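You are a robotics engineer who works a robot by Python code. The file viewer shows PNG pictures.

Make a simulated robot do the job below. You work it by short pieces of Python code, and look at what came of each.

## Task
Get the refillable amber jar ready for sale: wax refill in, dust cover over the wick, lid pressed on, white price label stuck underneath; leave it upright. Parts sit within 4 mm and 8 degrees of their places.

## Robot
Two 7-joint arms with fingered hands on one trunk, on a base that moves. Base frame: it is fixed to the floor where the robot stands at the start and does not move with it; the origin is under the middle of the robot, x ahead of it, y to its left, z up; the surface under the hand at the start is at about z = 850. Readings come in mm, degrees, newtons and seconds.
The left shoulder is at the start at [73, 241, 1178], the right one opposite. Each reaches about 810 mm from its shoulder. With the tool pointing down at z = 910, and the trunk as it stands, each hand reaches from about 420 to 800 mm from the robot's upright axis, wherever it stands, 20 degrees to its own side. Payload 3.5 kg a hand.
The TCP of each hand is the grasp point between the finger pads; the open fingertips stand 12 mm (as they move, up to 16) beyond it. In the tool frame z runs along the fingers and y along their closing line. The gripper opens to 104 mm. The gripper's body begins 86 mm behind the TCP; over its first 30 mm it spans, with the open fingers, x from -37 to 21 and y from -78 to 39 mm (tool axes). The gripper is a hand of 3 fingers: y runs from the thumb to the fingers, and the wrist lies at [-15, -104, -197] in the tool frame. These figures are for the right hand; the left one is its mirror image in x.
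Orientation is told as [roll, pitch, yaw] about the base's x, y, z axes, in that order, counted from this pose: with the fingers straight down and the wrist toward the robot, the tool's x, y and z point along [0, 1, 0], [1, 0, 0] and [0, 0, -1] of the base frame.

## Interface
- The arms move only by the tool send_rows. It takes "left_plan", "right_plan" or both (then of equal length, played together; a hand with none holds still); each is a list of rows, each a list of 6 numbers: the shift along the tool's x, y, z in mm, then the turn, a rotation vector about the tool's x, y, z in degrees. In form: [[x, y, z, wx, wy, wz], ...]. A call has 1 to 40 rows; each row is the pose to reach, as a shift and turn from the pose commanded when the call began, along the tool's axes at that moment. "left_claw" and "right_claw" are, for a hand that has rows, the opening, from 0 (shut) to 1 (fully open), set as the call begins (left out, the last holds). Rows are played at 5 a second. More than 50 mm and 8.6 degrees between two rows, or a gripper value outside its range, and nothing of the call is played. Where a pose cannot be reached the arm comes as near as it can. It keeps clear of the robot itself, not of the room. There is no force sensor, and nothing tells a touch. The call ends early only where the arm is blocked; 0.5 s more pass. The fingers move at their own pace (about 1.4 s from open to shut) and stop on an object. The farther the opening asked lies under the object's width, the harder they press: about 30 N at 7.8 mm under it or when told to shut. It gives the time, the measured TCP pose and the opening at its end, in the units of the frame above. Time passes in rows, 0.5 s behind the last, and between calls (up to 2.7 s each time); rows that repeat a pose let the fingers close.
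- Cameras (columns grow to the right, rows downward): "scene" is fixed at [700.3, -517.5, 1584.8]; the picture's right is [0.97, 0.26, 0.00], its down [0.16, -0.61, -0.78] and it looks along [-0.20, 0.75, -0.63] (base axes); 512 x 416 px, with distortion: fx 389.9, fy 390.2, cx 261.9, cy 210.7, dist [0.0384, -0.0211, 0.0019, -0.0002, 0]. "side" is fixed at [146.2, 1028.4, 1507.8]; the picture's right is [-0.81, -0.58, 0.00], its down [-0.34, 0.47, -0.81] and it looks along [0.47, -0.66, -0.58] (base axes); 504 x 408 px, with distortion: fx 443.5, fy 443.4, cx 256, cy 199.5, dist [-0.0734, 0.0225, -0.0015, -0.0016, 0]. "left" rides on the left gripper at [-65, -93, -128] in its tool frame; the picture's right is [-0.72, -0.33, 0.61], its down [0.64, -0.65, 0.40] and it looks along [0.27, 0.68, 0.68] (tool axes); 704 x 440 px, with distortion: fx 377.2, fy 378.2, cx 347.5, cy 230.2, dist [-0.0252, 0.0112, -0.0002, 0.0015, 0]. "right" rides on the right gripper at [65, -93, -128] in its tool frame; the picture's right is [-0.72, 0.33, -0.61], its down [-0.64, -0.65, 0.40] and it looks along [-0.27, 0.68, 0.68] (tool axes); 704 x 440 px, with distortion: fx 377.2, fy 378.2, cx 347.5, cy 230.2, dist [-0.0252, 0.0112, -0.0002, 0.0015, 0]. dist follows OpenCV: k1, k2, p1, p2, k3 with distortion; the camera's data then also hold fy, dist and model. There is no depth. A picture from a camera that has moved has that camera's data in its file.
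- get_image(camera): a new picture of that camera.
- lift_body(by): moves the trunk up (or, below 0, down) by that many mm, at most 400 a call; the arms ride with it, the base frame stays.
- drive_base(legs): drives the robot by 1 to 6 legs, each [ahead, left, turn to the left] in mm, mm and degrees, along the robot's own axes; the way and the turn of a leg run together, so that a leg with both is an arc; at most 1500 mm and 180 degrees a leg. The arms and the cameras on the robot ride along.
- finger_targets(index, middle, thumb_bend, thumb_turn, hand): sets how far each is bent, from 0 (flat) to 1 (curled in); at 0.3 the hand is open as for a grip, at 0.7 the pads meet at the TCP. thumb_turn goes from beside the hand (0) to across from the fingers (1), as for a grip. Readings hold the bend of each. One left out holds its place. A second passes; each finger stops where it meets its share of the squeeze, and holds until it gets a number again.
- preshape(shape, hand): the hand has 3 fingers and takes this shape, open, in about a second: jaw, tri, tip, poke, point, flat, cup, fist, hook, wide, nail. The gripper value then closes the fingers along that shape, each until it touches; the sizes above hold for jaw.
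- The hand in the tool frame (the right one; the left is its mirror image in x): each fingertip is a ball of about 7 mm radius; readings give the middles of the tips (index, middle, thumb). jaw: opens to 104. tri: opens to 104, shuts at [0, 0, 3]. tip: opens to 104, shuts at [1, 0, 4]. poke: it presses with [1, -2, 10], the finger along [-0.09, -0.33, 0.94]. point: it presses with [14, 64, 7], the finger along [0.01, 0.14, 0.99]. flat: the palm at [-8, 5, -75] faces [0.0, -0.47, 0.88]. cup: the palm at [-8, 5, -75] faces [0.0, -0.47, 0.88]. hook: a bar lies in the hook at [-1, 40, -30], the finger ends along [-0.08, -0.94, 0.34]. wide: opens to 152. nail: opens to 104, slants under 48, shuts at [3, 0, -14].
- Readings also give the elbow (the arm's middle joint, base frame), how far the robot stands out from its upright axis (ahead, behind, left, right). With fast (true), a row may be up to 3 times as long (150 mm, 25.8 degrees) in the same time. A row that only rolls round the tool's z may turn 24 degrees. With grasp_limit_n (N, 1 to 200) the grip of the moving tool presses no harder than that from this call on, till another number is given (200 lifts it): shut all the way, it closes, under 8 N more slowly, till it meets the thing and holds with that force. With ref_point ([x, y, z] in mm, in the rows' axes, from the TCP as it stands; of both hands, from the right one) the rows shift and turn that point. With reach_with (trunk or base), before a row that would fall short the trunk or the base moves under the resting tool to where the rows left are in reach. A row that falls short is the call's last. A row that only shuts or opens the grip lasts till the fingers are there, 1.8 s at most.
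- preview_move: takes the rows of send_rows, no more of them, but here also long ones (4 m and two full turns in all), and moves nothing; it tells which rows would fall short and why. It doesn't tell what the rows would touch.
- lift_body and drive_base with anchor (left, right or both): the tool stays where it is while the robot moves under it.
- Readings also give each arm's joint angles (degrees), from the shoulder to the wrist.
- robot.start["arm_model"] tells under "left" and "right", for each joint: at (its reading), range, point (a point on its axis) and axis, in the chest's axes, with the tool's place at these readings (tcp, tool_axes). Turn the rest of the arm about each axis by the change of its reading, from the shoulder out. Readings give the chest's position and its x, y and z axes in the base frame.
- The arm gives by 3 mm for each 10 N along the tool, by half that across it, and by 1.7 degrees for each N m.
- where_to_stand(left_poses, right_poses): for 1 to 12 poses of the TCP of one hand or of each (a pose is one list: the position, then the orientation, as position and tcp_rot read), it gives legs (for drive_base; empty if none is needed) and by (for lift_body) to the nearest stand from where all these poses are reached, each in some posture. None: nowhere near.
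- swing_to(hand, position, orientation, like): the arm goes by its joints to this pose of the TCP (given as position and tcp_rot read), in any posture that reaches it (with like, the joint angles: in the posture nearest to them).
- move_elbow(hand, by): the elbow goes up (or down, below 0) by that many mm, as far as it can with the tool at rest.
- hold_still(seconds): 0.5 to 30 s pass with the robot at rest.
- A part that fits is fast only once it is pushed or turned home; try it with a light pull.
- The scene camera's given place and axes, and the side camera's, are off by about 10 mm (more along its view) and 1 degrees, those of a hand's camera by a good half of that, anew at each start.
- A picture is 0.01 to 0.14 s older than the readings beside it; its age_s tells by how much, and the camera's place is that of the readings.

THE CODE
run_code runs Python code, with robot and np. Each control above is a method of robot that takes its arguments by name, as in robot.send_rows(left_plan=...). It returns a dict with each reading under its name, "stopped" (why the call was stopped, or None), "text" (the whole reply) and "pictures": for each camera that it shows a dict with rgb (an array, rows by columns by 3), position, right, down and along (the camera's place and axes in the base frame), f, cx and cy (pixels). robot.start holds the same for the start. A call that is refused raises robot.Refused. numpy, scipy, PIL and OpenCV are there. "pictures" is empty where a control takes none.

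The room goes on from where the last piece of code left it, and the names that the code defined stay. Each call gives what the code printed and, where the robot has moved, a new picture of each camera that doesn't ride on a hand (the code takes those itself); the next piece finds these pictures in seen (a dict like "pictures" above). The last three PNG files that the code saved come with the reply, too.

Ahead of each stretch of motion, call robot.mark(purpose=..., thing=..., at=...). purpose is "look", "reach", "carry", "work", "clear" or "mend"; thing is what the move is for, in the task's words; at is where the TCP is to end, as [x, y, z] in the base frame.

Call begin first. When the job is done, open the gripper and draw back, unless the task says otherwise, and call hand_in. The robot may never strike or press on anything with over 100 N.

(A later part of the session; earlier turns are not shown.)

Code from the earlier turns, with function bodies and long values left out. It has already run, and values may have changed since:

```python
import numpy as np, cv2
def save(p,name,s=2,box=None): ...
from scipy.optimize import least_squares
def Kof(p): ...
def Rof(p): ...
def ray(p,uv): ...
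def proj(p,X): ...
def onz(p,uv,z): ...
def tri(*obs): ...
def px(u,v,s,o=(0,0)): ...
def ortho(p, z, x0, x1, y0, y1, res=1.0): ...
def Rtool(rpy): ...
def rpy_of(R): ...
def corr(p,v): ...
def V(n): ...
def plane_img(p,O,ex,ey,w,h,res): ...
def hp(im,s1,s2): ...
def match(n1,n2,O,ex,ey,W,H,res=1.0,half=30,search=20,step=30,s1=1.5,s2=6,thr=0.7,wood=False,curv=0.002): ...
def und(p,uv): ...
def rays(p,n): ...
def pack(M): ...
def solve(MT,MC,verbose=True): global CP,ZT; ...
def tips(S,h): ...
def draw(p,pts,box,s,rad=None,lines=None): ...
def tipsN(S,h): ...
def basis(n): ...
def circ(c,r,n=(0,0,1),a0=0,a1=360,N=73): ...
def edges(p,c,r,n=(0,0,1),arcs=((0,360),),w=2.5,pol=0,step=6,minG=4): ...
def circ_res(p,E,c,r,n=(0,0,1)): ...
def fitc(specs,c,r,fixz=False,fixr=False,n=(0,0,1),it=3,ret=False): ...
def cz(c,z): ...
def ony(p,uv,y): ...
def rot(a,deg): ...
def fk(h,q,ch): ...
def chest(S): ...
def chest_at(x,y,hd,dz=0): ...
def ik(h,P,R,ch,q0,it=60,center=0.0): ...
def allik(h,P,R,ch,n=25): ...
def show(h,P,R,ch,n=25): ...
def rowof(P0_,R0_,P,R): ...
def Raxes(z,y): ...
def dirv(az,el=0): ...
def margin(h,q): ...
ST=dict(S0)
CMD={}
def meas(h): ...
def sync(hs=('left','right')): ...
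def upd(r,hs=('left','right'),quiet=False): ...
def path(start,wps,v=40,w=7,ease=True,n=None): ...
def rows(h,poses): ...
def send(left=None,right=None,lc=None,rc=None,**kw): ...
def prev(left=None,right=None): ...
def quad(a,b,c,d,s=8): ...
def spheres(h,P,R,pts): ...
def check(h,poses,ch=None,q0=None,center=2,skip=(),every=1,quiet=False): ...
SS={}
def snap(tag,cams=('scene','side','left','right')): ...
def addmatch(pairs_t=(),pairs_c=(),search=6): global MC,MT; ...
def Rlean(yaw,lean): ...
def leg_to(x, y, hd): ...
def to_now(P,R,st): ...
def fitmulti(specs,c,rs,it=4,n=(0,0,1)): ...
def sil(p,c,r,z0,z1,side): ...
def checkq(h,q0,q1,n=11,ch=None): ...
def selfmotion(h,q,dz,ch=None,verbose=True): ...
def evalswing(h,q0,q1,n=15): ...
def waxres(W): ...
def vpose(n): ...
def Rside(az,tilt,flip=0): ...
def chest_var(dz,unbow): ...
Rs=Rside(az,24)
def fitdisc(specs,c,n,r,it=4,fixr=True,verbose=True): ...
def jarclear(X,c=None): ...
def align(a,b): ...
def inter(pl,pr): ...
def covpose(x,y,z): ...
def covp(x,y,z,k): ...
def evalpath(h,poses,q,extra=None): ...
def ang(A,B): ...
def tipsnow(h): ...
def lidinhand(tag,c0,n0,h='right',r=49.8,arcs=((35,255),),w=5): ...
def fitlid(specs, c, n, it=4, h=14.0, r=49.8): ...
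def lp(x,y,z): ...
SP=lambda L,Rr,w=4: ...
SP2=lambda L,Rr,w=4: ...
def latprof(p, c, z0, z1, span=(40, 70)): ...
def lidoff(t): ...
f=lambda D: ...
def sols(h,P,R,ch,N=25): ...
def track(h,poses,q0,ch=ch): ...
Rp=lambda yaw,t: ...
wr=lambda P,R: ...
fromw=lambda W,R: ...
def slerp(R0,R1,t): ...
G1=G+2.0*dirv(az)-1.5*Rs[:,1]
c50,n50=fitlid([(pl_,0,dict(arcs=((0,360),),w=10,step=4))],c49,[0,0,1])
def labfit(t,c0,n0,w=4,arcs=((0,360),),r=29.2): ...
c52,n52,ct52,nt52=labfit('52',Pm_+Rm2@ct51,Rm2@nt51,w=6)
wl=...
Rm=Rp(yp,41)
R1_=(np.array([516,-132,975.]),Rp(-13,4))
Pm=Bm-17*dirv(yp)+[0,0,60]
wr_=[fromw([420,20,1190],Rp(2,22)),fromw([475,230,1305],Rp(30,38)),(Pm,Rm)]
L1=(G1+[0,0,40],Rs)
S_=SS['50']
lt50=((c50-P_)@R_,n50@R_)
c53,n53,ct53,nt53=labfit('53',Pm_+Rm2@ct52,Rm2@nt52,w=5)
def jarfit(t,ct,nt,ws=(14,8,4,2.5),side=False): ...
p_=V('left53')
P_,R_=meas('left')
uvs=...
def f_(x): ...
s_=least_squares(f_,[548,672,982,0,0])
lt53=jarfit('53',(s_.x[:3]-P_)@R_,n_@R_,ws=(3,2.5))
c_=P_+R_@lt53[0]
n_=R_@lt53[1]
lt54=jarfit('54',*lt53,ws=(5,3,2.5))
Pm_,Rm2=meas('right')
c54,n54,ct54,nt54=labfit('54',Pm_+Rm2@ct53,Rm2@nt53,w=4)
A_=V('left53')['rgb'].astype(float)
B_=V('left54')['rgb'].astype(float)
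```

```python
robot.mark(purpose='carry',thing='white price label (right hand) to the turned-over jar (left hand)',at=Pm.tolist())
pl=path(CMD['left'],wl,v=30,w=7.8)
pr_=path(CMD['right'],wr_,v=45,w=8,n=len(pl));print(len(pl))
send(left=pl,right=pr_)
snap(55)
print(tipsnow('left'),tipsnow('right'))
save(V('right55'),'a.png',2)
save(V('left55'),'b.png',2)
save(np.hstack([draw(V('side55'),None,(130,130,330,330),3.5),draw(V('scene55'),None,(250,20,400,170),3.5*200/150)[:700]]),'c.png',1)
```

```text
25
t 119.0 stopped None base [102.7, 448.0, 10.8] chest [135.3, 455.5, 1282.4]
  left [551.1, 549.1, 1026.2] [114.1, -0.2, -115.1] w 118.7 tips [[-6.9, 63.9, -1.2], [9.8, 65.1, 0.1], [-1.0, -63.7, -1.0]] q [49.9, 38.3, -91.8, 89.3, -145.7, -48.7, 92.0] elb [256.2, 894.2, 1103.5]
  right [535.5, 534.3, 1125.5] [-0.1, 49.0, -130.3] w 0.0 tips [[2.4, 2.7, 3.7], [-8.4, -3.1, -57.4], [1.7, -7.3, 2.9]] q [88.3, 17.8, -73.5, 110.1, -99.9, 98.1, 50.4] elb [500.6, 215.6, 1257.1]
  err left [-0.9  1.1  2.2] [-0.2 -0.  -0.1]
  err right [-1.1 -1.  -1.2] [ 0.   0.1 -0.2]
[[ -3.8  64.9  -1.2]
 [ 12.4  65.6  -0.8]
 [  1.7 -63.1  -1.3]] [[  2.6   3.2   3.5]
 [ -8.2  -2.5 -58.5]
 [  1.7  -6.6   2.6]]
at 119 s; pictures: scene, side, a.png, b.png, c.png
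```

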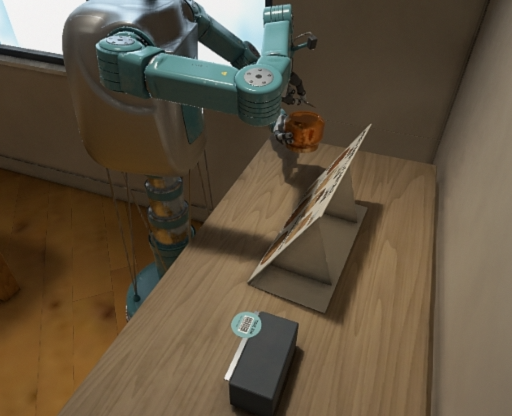

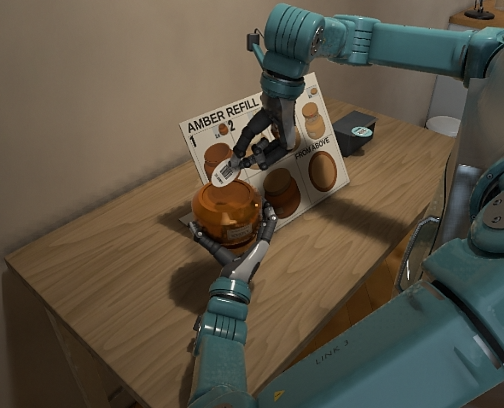

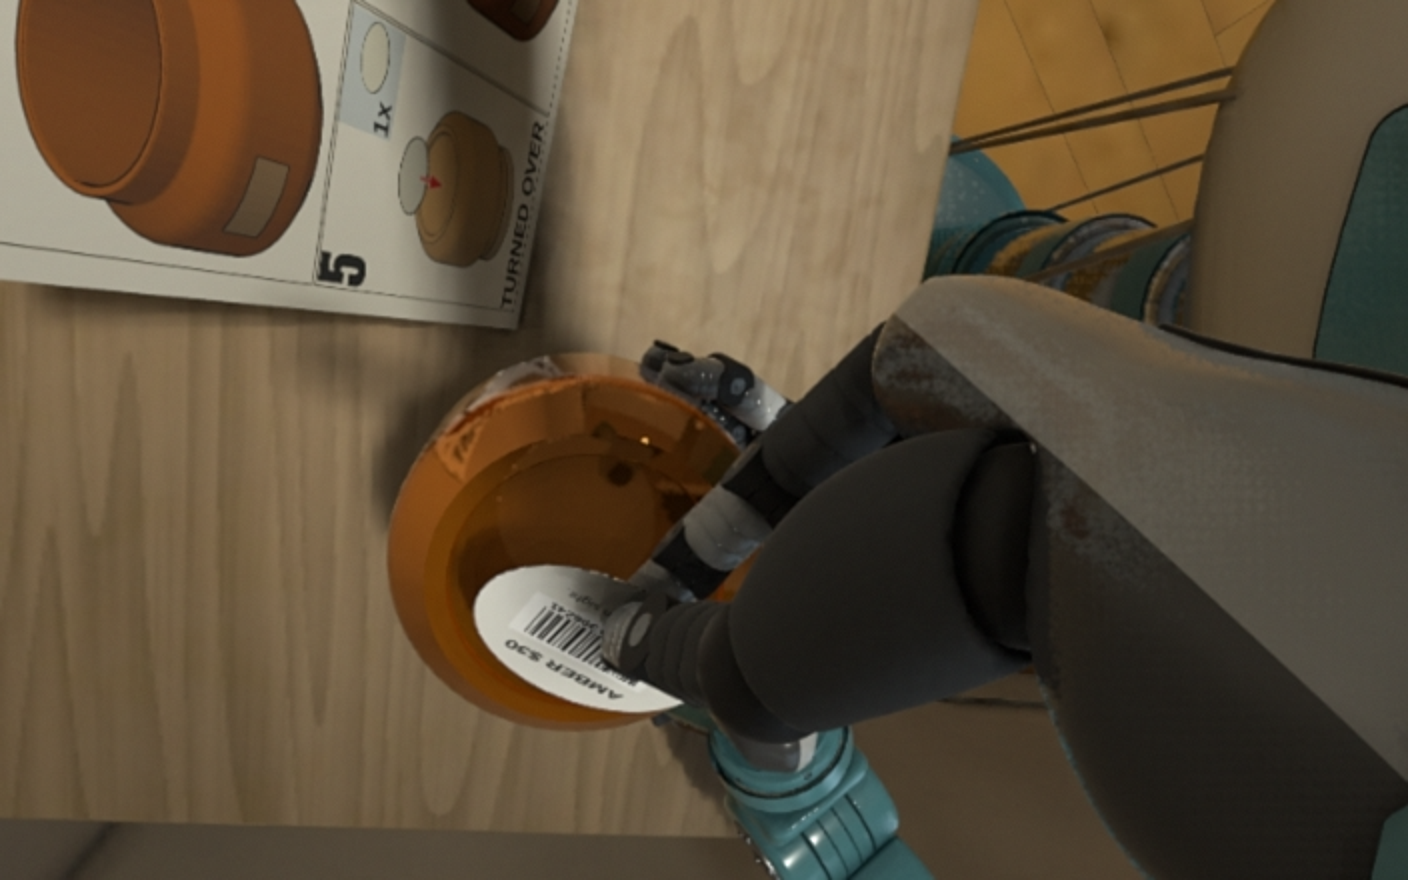

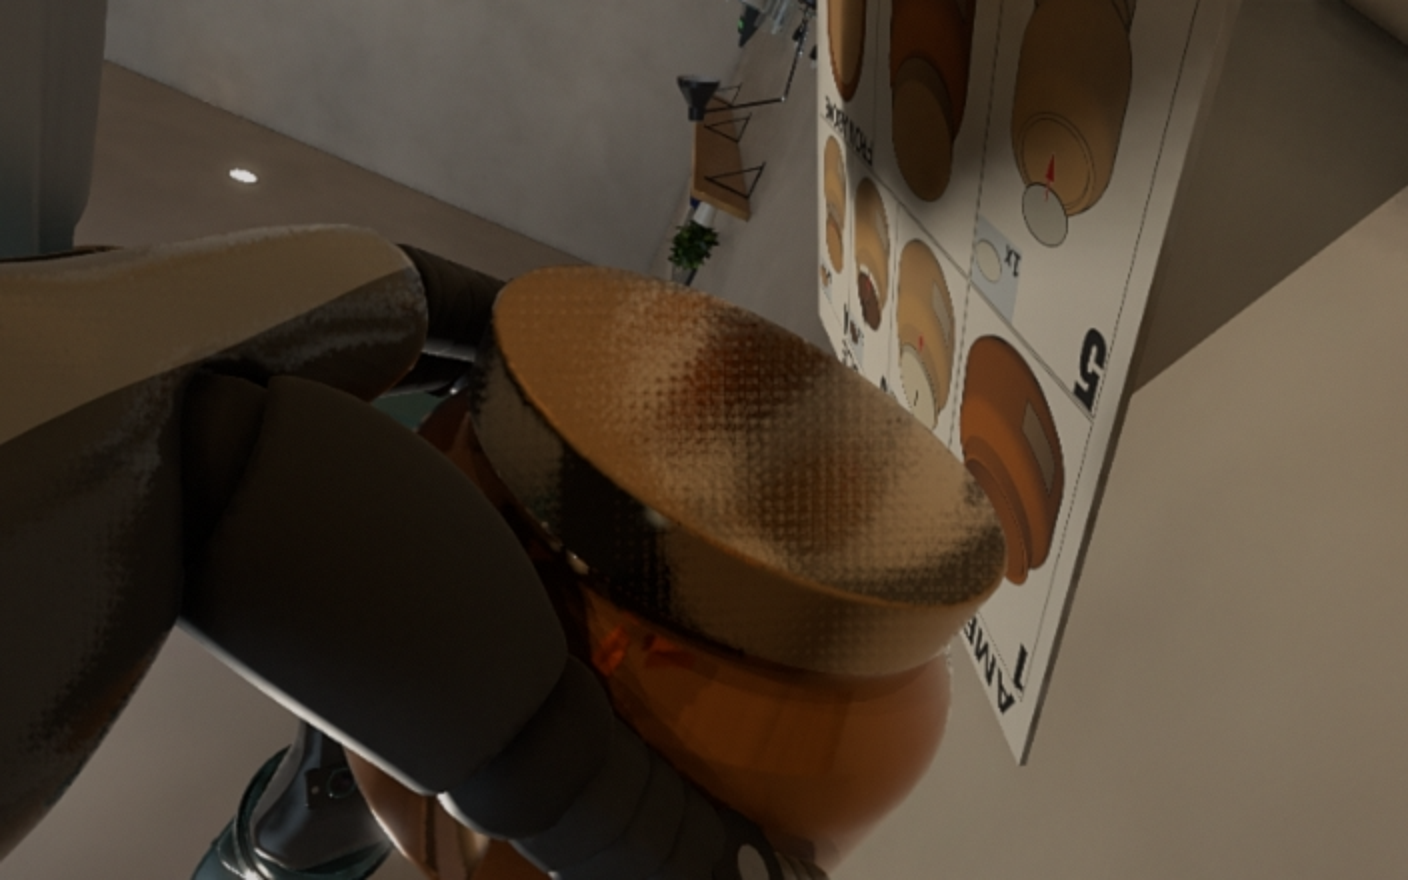

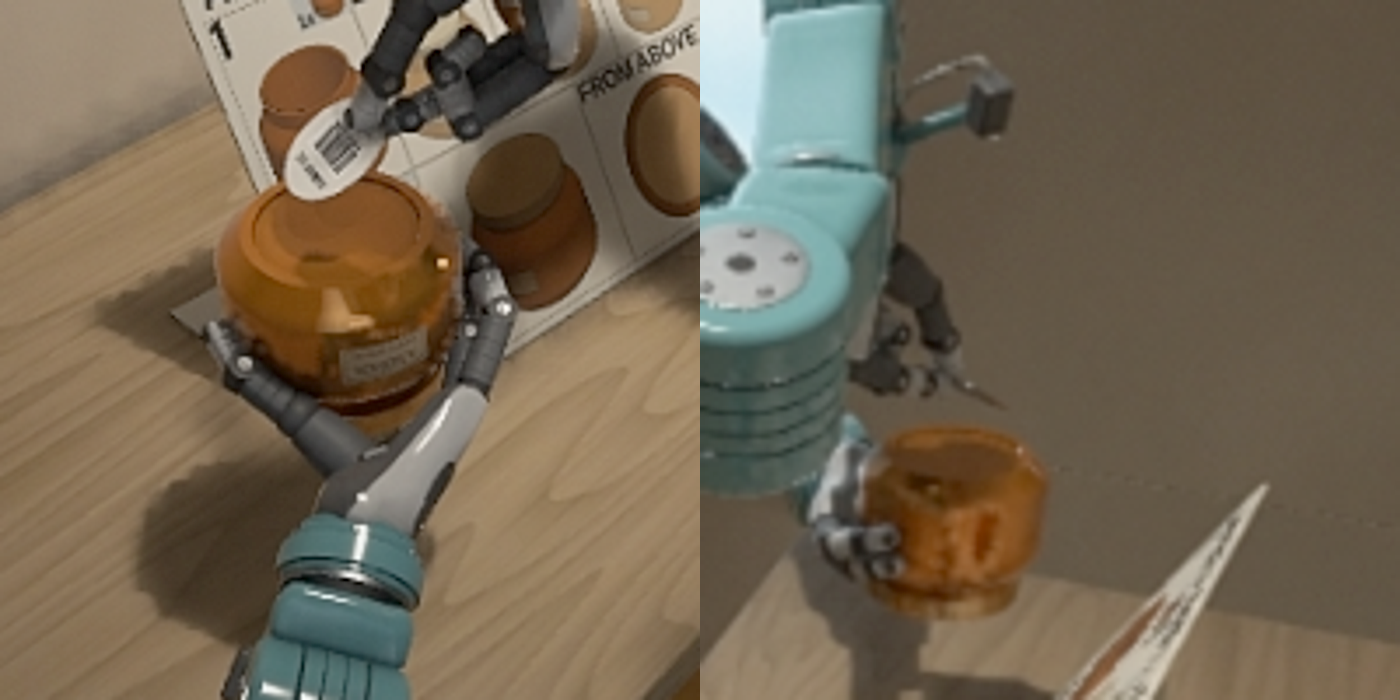

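```python
lt55=jarfit('55',*lt54,ws=(8,4,2.5))
PL,RL=meas('left');PR,RR=meas('right')
lidc=PL+RL@lt55[0];nb=-(RL@lt55[1]);B0=lidc+93.3*nb;print('B0',B0,np.round(nb*57.3,2))
c55,n55,ct55,nt55=labfit('55',PR+RR@ct54,RR@nt54,w=4)
pr=V('right55');box=(180,160,400,380)
im=draw(pr,None,box,5);save(im,'a.png',1)
save(draw(pr,B0,box,5,lines=[circ(B0,40,nb),circ(B0,46,nb),circ(B0-18*nb,60,nb),circ(c55,29.2,n55)]),'b.png',1)
box2=(180,145,280,245)
save(np.hstack([draw(V('side55'),None,box2,7),draw(V('side55'),B0,box2,7,lines=[circ(B0,40,nb),circ(B0,46,nb),circ(B0-18*nb,60,nb),circ(c55,29.2,n55)])]),'c.png',1)
```

```text
top [548.61, 547.51, 974.53] tilt [0.45, -3.72] bottom [548.5, 548.41, 988.5] [82] med 0.48
  lid in tool [-46.52, 2.32, -22.54] [-0.925, 0.052, -0.376]
B0 [ 547.9  553.6 1067.6] [-0.5  3.7 57.2]
c [549.0, 552.48, 1106.74] n [0.307, 0.48, 0.822] r 29.20 [67] med 0.16 sd [0.06, 0.22, 0.51, 0.2, 0.15, 0.0]
  in tool [-1.4 -0.7 29.4] roll -4.4 pitch -6.5
at 119 s; pictures: a.png, b.png, c.png
```

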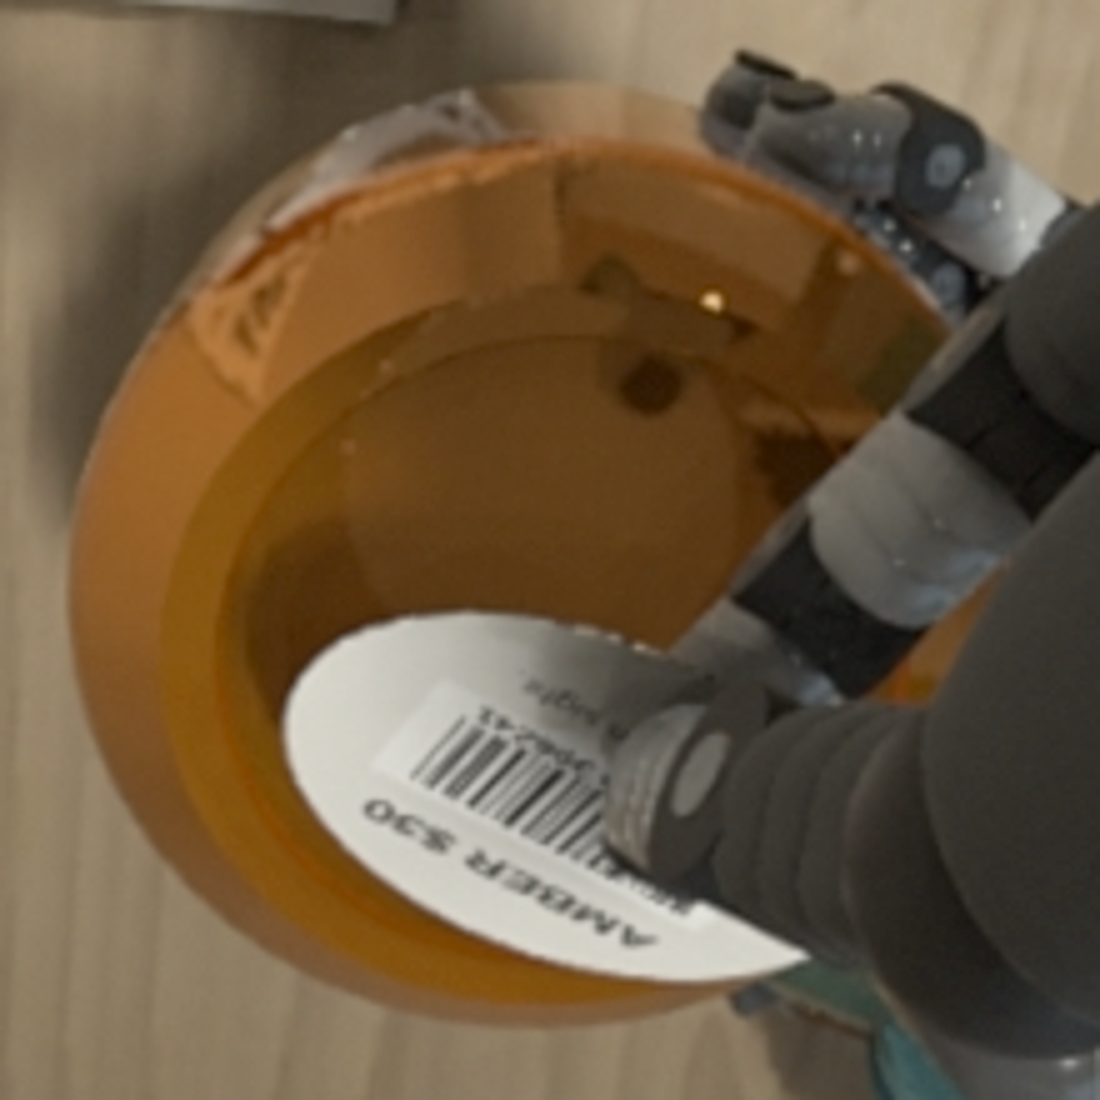

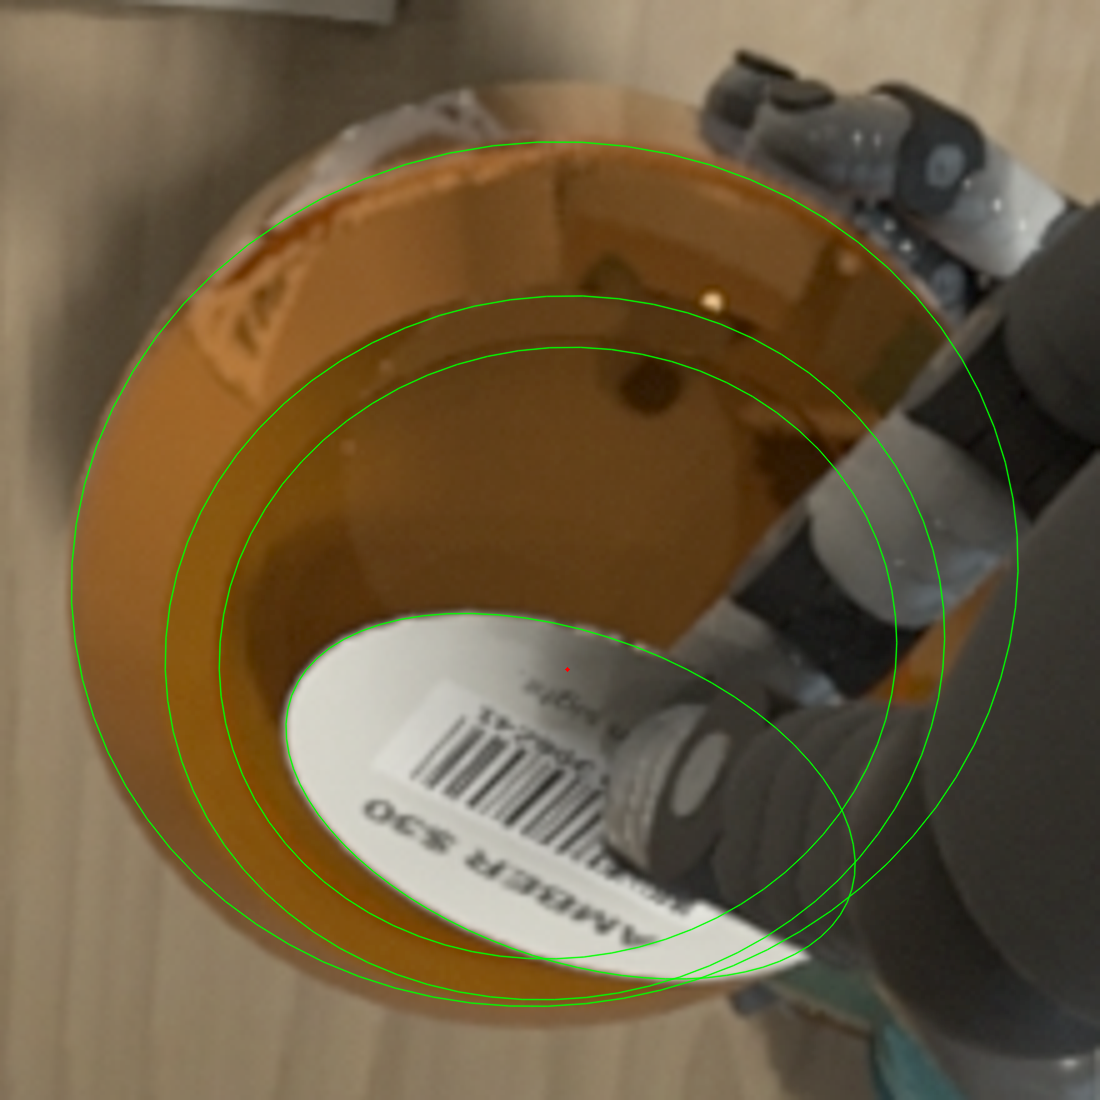

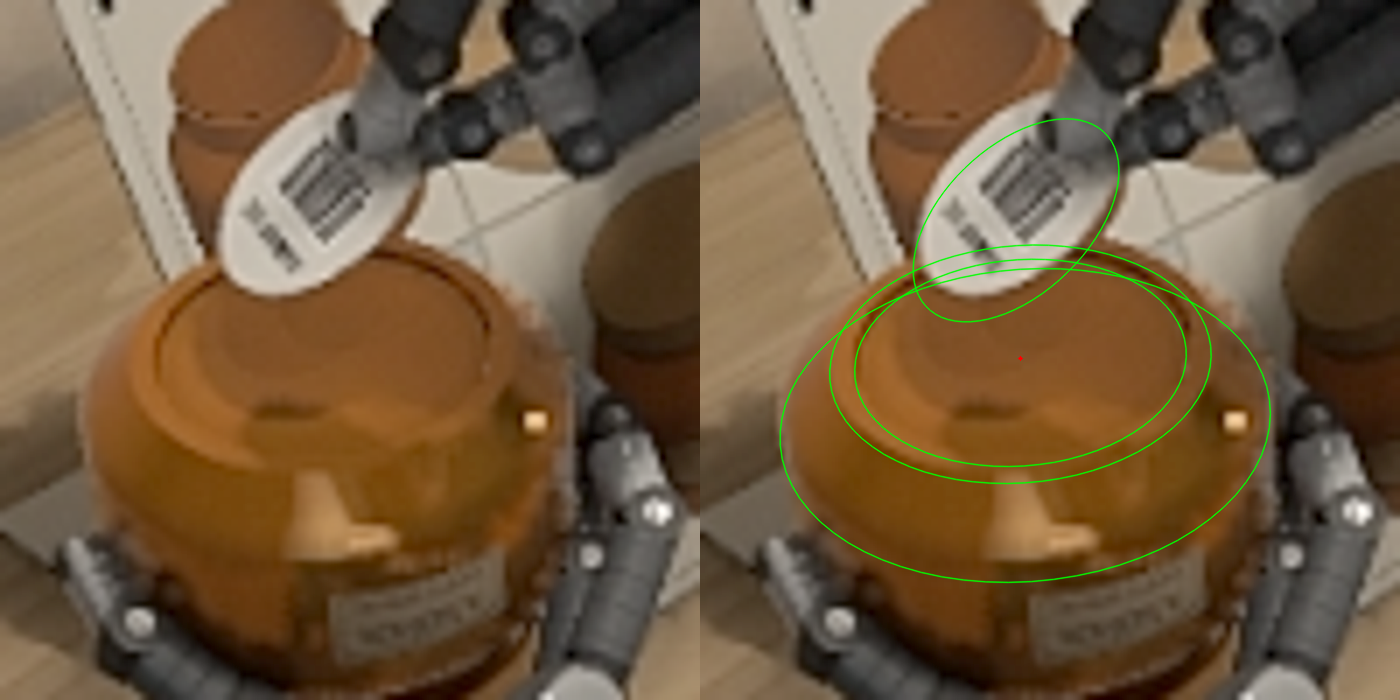

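```python
def shifted(p,d):
    q=dict(p);q['cx']=p['cx']+d[0];q['cy']=p['cy']+d[1];return q
print({k:(v if np.size(v)<8 else '') for k,v in V('side55').items()})
o=(180,160)
out_uv=np.array([px(u,v,5,o) for u,v in[(570,283),(450,301),(330,357),(250,415),(190,512),(163,620),(170,735),(215,845),(290,925),(390,978),(540,1004),(650,993),(690,296)]])
in_uv=np.array([px(u,v,5,o) for u,v in[(590,335),(480,345),(370,392),(290,460),(235,555),(216,660),(236,780),(300,875),(380,925),(760,385),(815,430)]])
o2=(180,145)
sin_uv=np.array([px(u,v,7,o2) for u,v in[(156,350),(170,308),(200,280),(400,252),(450,272),(482,305),(492,340)]])
sout_uv=np.array([px(u,v,7,o2) for u,v in[(132,360),(160,415),(230,455),(310,467),(400,452),(470,415),(512,340),(490,280),(430,243),(170,278)]])
ps_=V('side55');u_,v_=basis(nb)
def f_(x):
    n=nb+(x[3]*u_+x[4]*v_)/57.3;n=n/np.linalg.norm(n);q=shifted(ps_,x[7:9])
    return np.r_[circ_res(pr,out_uv,x[:3],x[5],n),circ_res(pr,in_uv,x[:3],x[6],n),circ_res(q,sout_uv,x[:3],x[5],n)*.6,circ_res(q,sin_uv,x[:3],x[6],n)*.6,x[3:5]/1.0*.4,(x[2]-B0[2])/1.5*.4,x[7:9]/3*.4]
s_=least_squares(f_,np.r_[B0,0,0,46.5,40.5,0,0],loss='soft_l1',f_scale=.5);print(np.round(s_.x,2),np.round(s_.fun,1))
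B1=s_.x[:3];nb1=nb+(s_.x[3]*u_+s_.x[4]*v_)/57.3;nb1/=np.linalg.norm(nb1);ro,ri=s_.x[5:7];dS=s_.x[7:9]
q_=shifted(ps_,dS)
save(draw(pr,B1,box,5,lines=[circ(B1,ro,nb1),circ(B1,ri,nb1)]),'a.png',1)
save(draw(q_,np.vstack([B1,tips(ST,'right'),tips(ST,'left')]),box2,10,rad=7,lines=[circ(B1,ro,nb1),circ(B1,ri,nb1),circ(B1-3*nb1,ri,nb1)]),'b.png',1)
```

```text
{'position': array([ 151.6, 1021.3, 1501.6]), 'right': array([-0.8, -0.6,  0. ]), 'down': array([-0.3,  0.5, -0.8]), 'along': array([ 0.5, -0.7, -0.6]), 'f': 443.5, 'cx': 256.0, 'cy': 199.5, 'fy': 443.4, 'dist': array([-0.1,  0. , -0. , -0. ,  0. ]), 'model': 'radial', 'age_s': 0.08, 'rgb': ''}
[ 547.7  552.6 1068.9   -0.6   -1.    46.6   40.6    0.    -1.6] [ 0.1  0.3  0.3 -1.3 -0.4  0.4  0.5 -0.3 -0.3  0.2  0.4 -0.2 -0.7  0.1 -0.1 -0.1 -0.1  0.3  0.6 -0.4 -1.   0.1 -0.1  0.2  0.2  0.1 -0.1 -0.1  0.1  0.2  0.4
 -0.  -0.  -0.1  0.1  0.1  0.1  0.2 -0.   0.  -0.  -0.2 -0.4  0.3  0.  -0.2]
at 119 s; pictures: a.png, b.png
```

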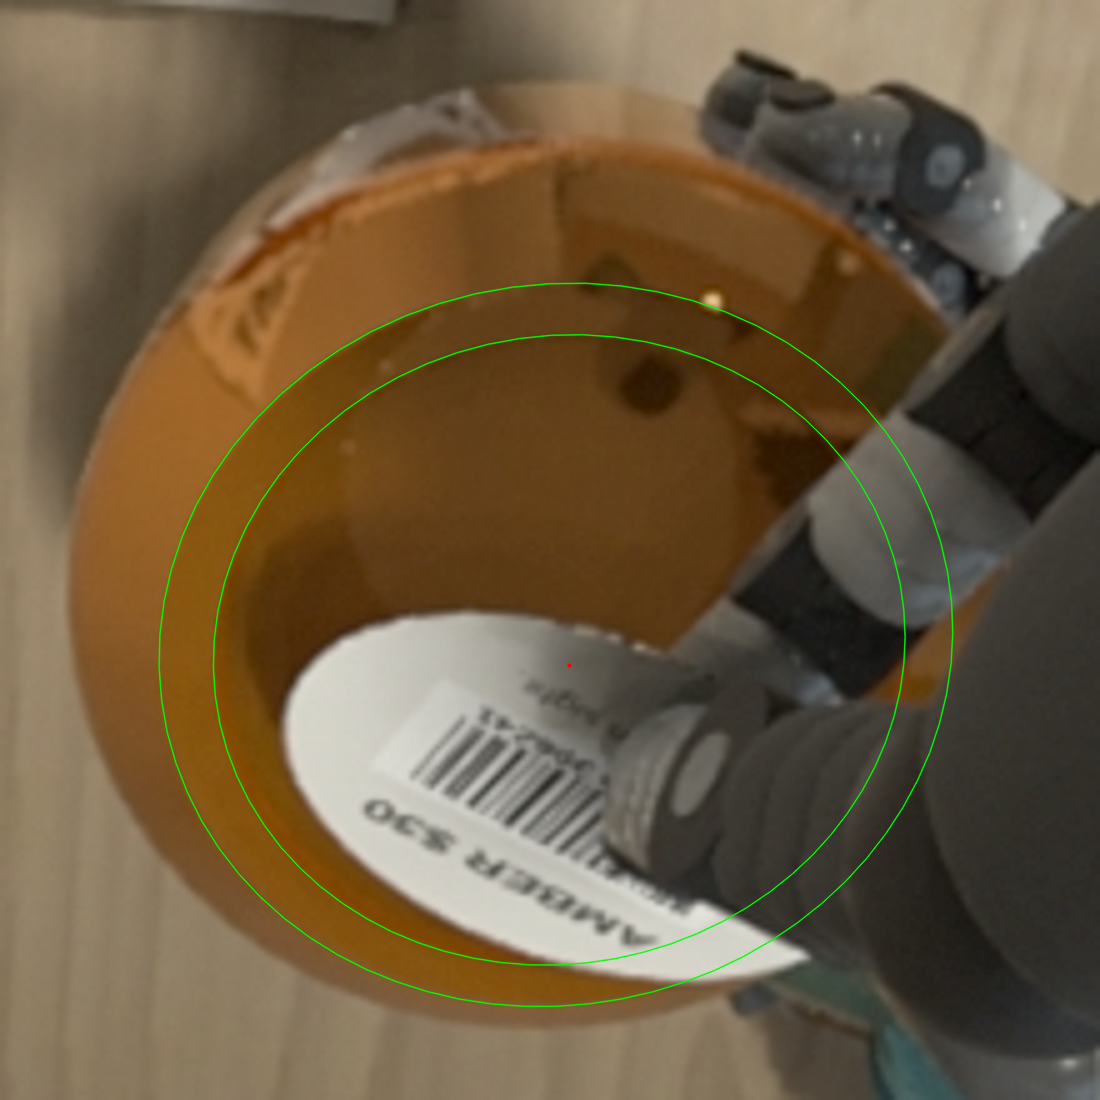

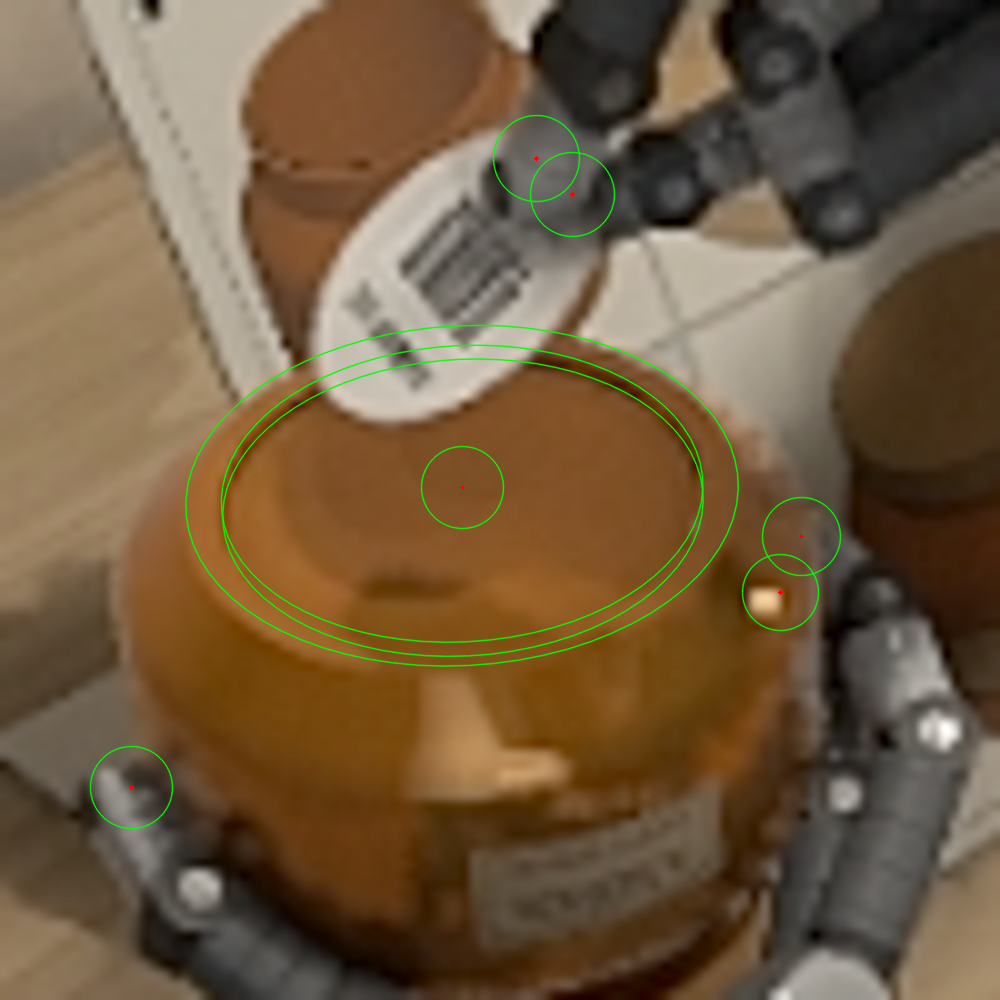

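```python
def labfit2(t,ct,nt,dS,r0=28.8,arcsR=((0,360),),arcsS=((0,360),),pinch=True,show=True):
    S_=SS[t];P_=np.array(S_['right_position']);R_=Rtool(S_['right_tcp_rot']);c=P_+R_@ct;n=R_@nt;r=r0
    p1=V('right'+t);p2=shifted(V('side'+t),dS);pin=P_+R_@np.array([2,-2.3,3.])
    for w in(4,2.5,2):
        E1=edges(p1,c,r,n,arcs=arcsR,w=w,step=4,pol=-1,minG=25);E2=edges(p2,c,r,n,arcs=arcsS,w=w,step=6,pol=-1,minG=25);u,v=basis(n)
        def f(x):
            m=n+(x[3]*u+x[4]*v)/57.3;m=m/np.linalg.norm(m)
            return np.r_[circ_res(p1,E1,x[:3],x[5],m),circ_res(shifted(p2,x[6:8]),E2,x[:3],x[5],m),x[6:8]/1.0*1.5,((pin-x[:3])@m/.8*1.5 if pinch else 0)]
        s=least_squares(f,np.r_[c,0,0,r,0,0],loss='cauchy',f_scale=.4);c=s.x[:3];n=n+(s.x[3]*u+s.x[4]*v)/57.3;n/=np.linalg.norm(n);r=s.x[5]
    ntt=n@R_
    print('c',np.round(c,2).tolist(),'n',np.round(n,3).tolist(),'r %.2f'%r,len(E1),len(E2),'dS',np.round(s.x[6:8],2).tolist(),'pinch %.2f'%((pin-c)@n),'tool',np.round((c-P_)@R_,2).tolist(),'roll %.1f pitch %.1f'%(np.degrees(np.arcsin(ntt[0])),np.degrees(np.arcsin(ntt[2]))))
    return c,n,r,(c-P_)@R_,ntt
c55,n55,r55,ct55,nt55=labfit2('55',ct54,nt54,dS)
def pivot(c,n,r,B,nb):
    h=n-nb*(n@nb);h/=np.linalg.norm(h);d=h-n*(h@n);d/=np.linalg.norm(d);E=c+r*d
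    flat=E-r*h-B
    print('tilt %.1f'%np.degrees(np.arccos(n@nb)),'az %.1f'%np.degrees(np.arctan2(h[1],h[0])),'edge height over floor %.1f'%((E-B)@nb),'flat centre off: along %.1f side %.1f'%(flat@h,flat@np.cross(nb,h)))
    return E,h
F1=B1-3*nb1
E_,h_=pivot(c55,n55,r55,F1,nb1)
save(draw(pr,E_,box,5,lines=[circ(c55,r55,n55),circ(F1,r55,nb1)]),'a.png',1)
save(np.hstack([draw(q_,E_,box2,7,lines=[circ(c55,r55,n55),circ(F1,r55,nb1)]),draw(V('scene55'),E_,(275,85,335,145),700/60,lines=[circ(c55,r55,n55),circ(B1,ro,nb1)])[:700]]),'b.png',1)
```

```text
c [548.31, 550.43, 1111.16] n [0.298, 0.495, 0.816] r 29.32 64 52 dS [-0.15, 0.07] pinch 1.68 tool [-0.62, -2.69, 24.95] roll -5.3 pitch -6.0
tilt 33.5 az 55.5 edge height over floor 28.8 flat centre off: along -7.5 side -3.5
at 119 s; pictures: a.png, b.png
```

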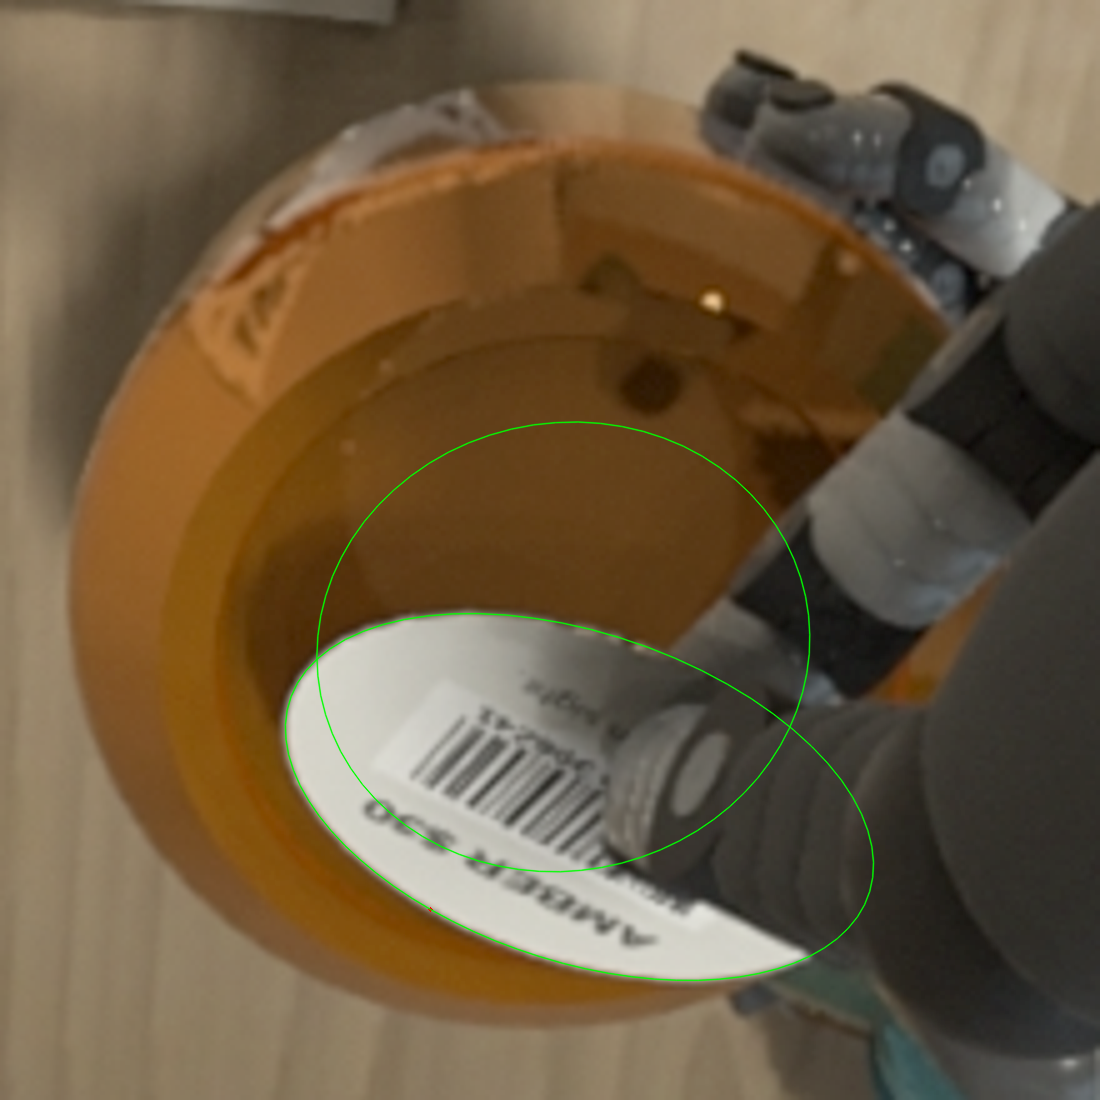

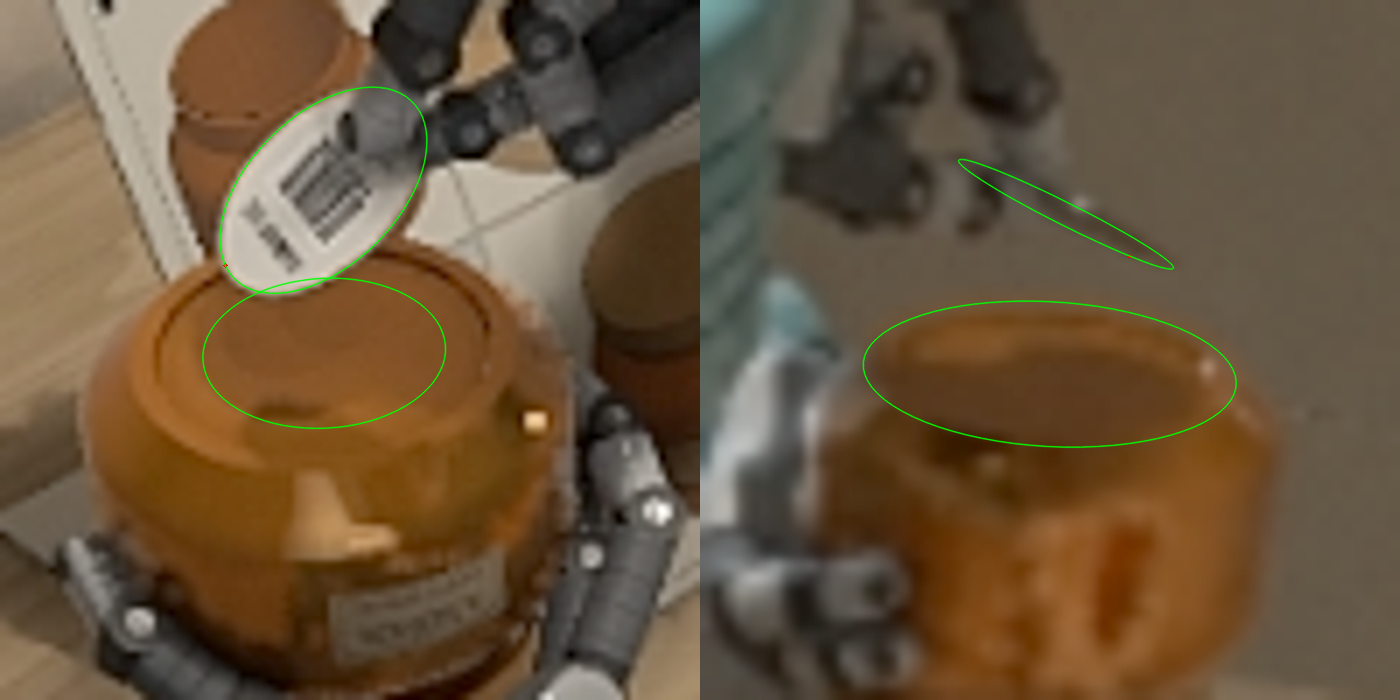

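```python
sd_=np.cross(nb1,h_)
P2=CMD['right'][0]+6.5*h_+3.5*sd_-27.5*nb1
robot.mark(purpose='carry',thing='white price label',at=P2.tolist())
P0_=CMD['right'][0]
send(right=[(P0_+a*(6.5*h_+3.5*sd_)-b*27.5*nb1,Rm) for a,b in((.4,.3),(.85,.65),(1,.9),(1,1))])
snap(56)
def ringfit(t,B,n,dS0):
    p1=V('right'+t);p2=V('side'+t);B_0=B.copy();n_0=n.copy();d=np.array(dS0,float)
    for w in(3,2,1.5):
        q=shifted(p2,d)
        Es=[(0,ro,edges(p1,B,ro,n,arcs=((-90,90),),w=w,step=4,minG=5)),(0,ri,edges(p1,B,ri,n,arcs=((-110,60),),w=w,step=4,minG=3)),(1,ro,edges(q,B,ro,n,arcs=((40,200),),w=min(w,2),step=6,minG=5))]
        u,v=basis(n_0)
        def f(x):
            m=n_0+(x[3]*u+x[4]*v)/57.3;m=m/np.linalg.norm(m)
            return np.concatenate([circ_res(shifted(p2,x[5:7]) if k else p1,E,x[:3],r,m) for k,r,E in Es if len(E)]+[x[3:5]/.4*1.5,(x[5:7]-dS0)/.3*1.5,(x[:3]-B_0)/1.5*1.5])
        s=least_squares(f,np.r_[B,0,0,d],loss='cauchy',f_scale=.4);B=s.x[:3];n=n_0+(s.x[3]*u+s.x[4]*v)/57.3;n/=np.linalg.norm(n);d=s.x[5:7]
    print('ring',np.round(B,2).tolist(),np.round(n*57.3,1).tolist(),np.round(d,2).tolist(),[len(e[2]) for e in Es],'med %.2f'%np.median(np.abs(s.fun)));return B,n,d
_=ringfit('55',B1,nb1,dS)
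B2,nb2,dS2=ringfit('56',B1,nb1,dS)
c56,n56,r56,ct56,nt56=labfit2('56',ct55,nt55,dS2)
F2=B2-3*nb2;E_,h_=pivot(c56,n56,r56,F2,nb2)
box=(170,170,410,410)
save(draw(V('right56'),E_,box,4.5,lines=[circ(c56,r56,n56),circ(F2,r56,nb2),circ(B2,ro,nb2)]),'a.png',1)
save(draw(V('right56'),None,box,4.5),'b.png',1)
save(np.hstack([draw(shifted(V('side56'),dS2),None,box2,7),draw(V('scene56'),None,(275,85,335,145),700/60)[:700]]),'c.png',1)
```

```text
t 120.0 stopped None base [102.7, 448.0, 10.8] chest [135.2, 455.7, 1282.4]
  right [538.6, 541.2, 1098.6] [-0.4, 49.0, -130.4] w 0.0 tips [[2.4, 2.7, 3.7], [-8.4, -3.1, -57.4], [0.1, -7.1, 3.5]] q [85.6, 17.4, -76.0, 109.3, -103.4, 95.6, 49.8] elb [496.7, 215.7, 1241.9]
  err right [ 0.7 -0.1 -0.3] [ 0.2  0.2 -0.1]
ring [547.64, 552.69, 1068.54] [-1.1, 2.8, 57.2] [-0.06, -0.72] [43, 41, 23] med 0.12
ring [547.44, 552.86, 1068.48] [-1.1, 2.8, 57.2] [-0.57, -1.15] [45, 42, 22] med 0.14
c [549.74, 555.96, 1085.75] n [0.282, 0.501, 0.819] r 29.17 64 51 dS [-0.07, 0.03] pinch 1.71 tool [-0.93, -2.42, 22.37] roll -6.4 pitch -6.4
tilt 33.2 az 57.1 edge height over floor 4.4 flat centre off: along -1.4 side -1.0
at 120 s; pictures: scene, side, a.png, b.png, c.png
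```

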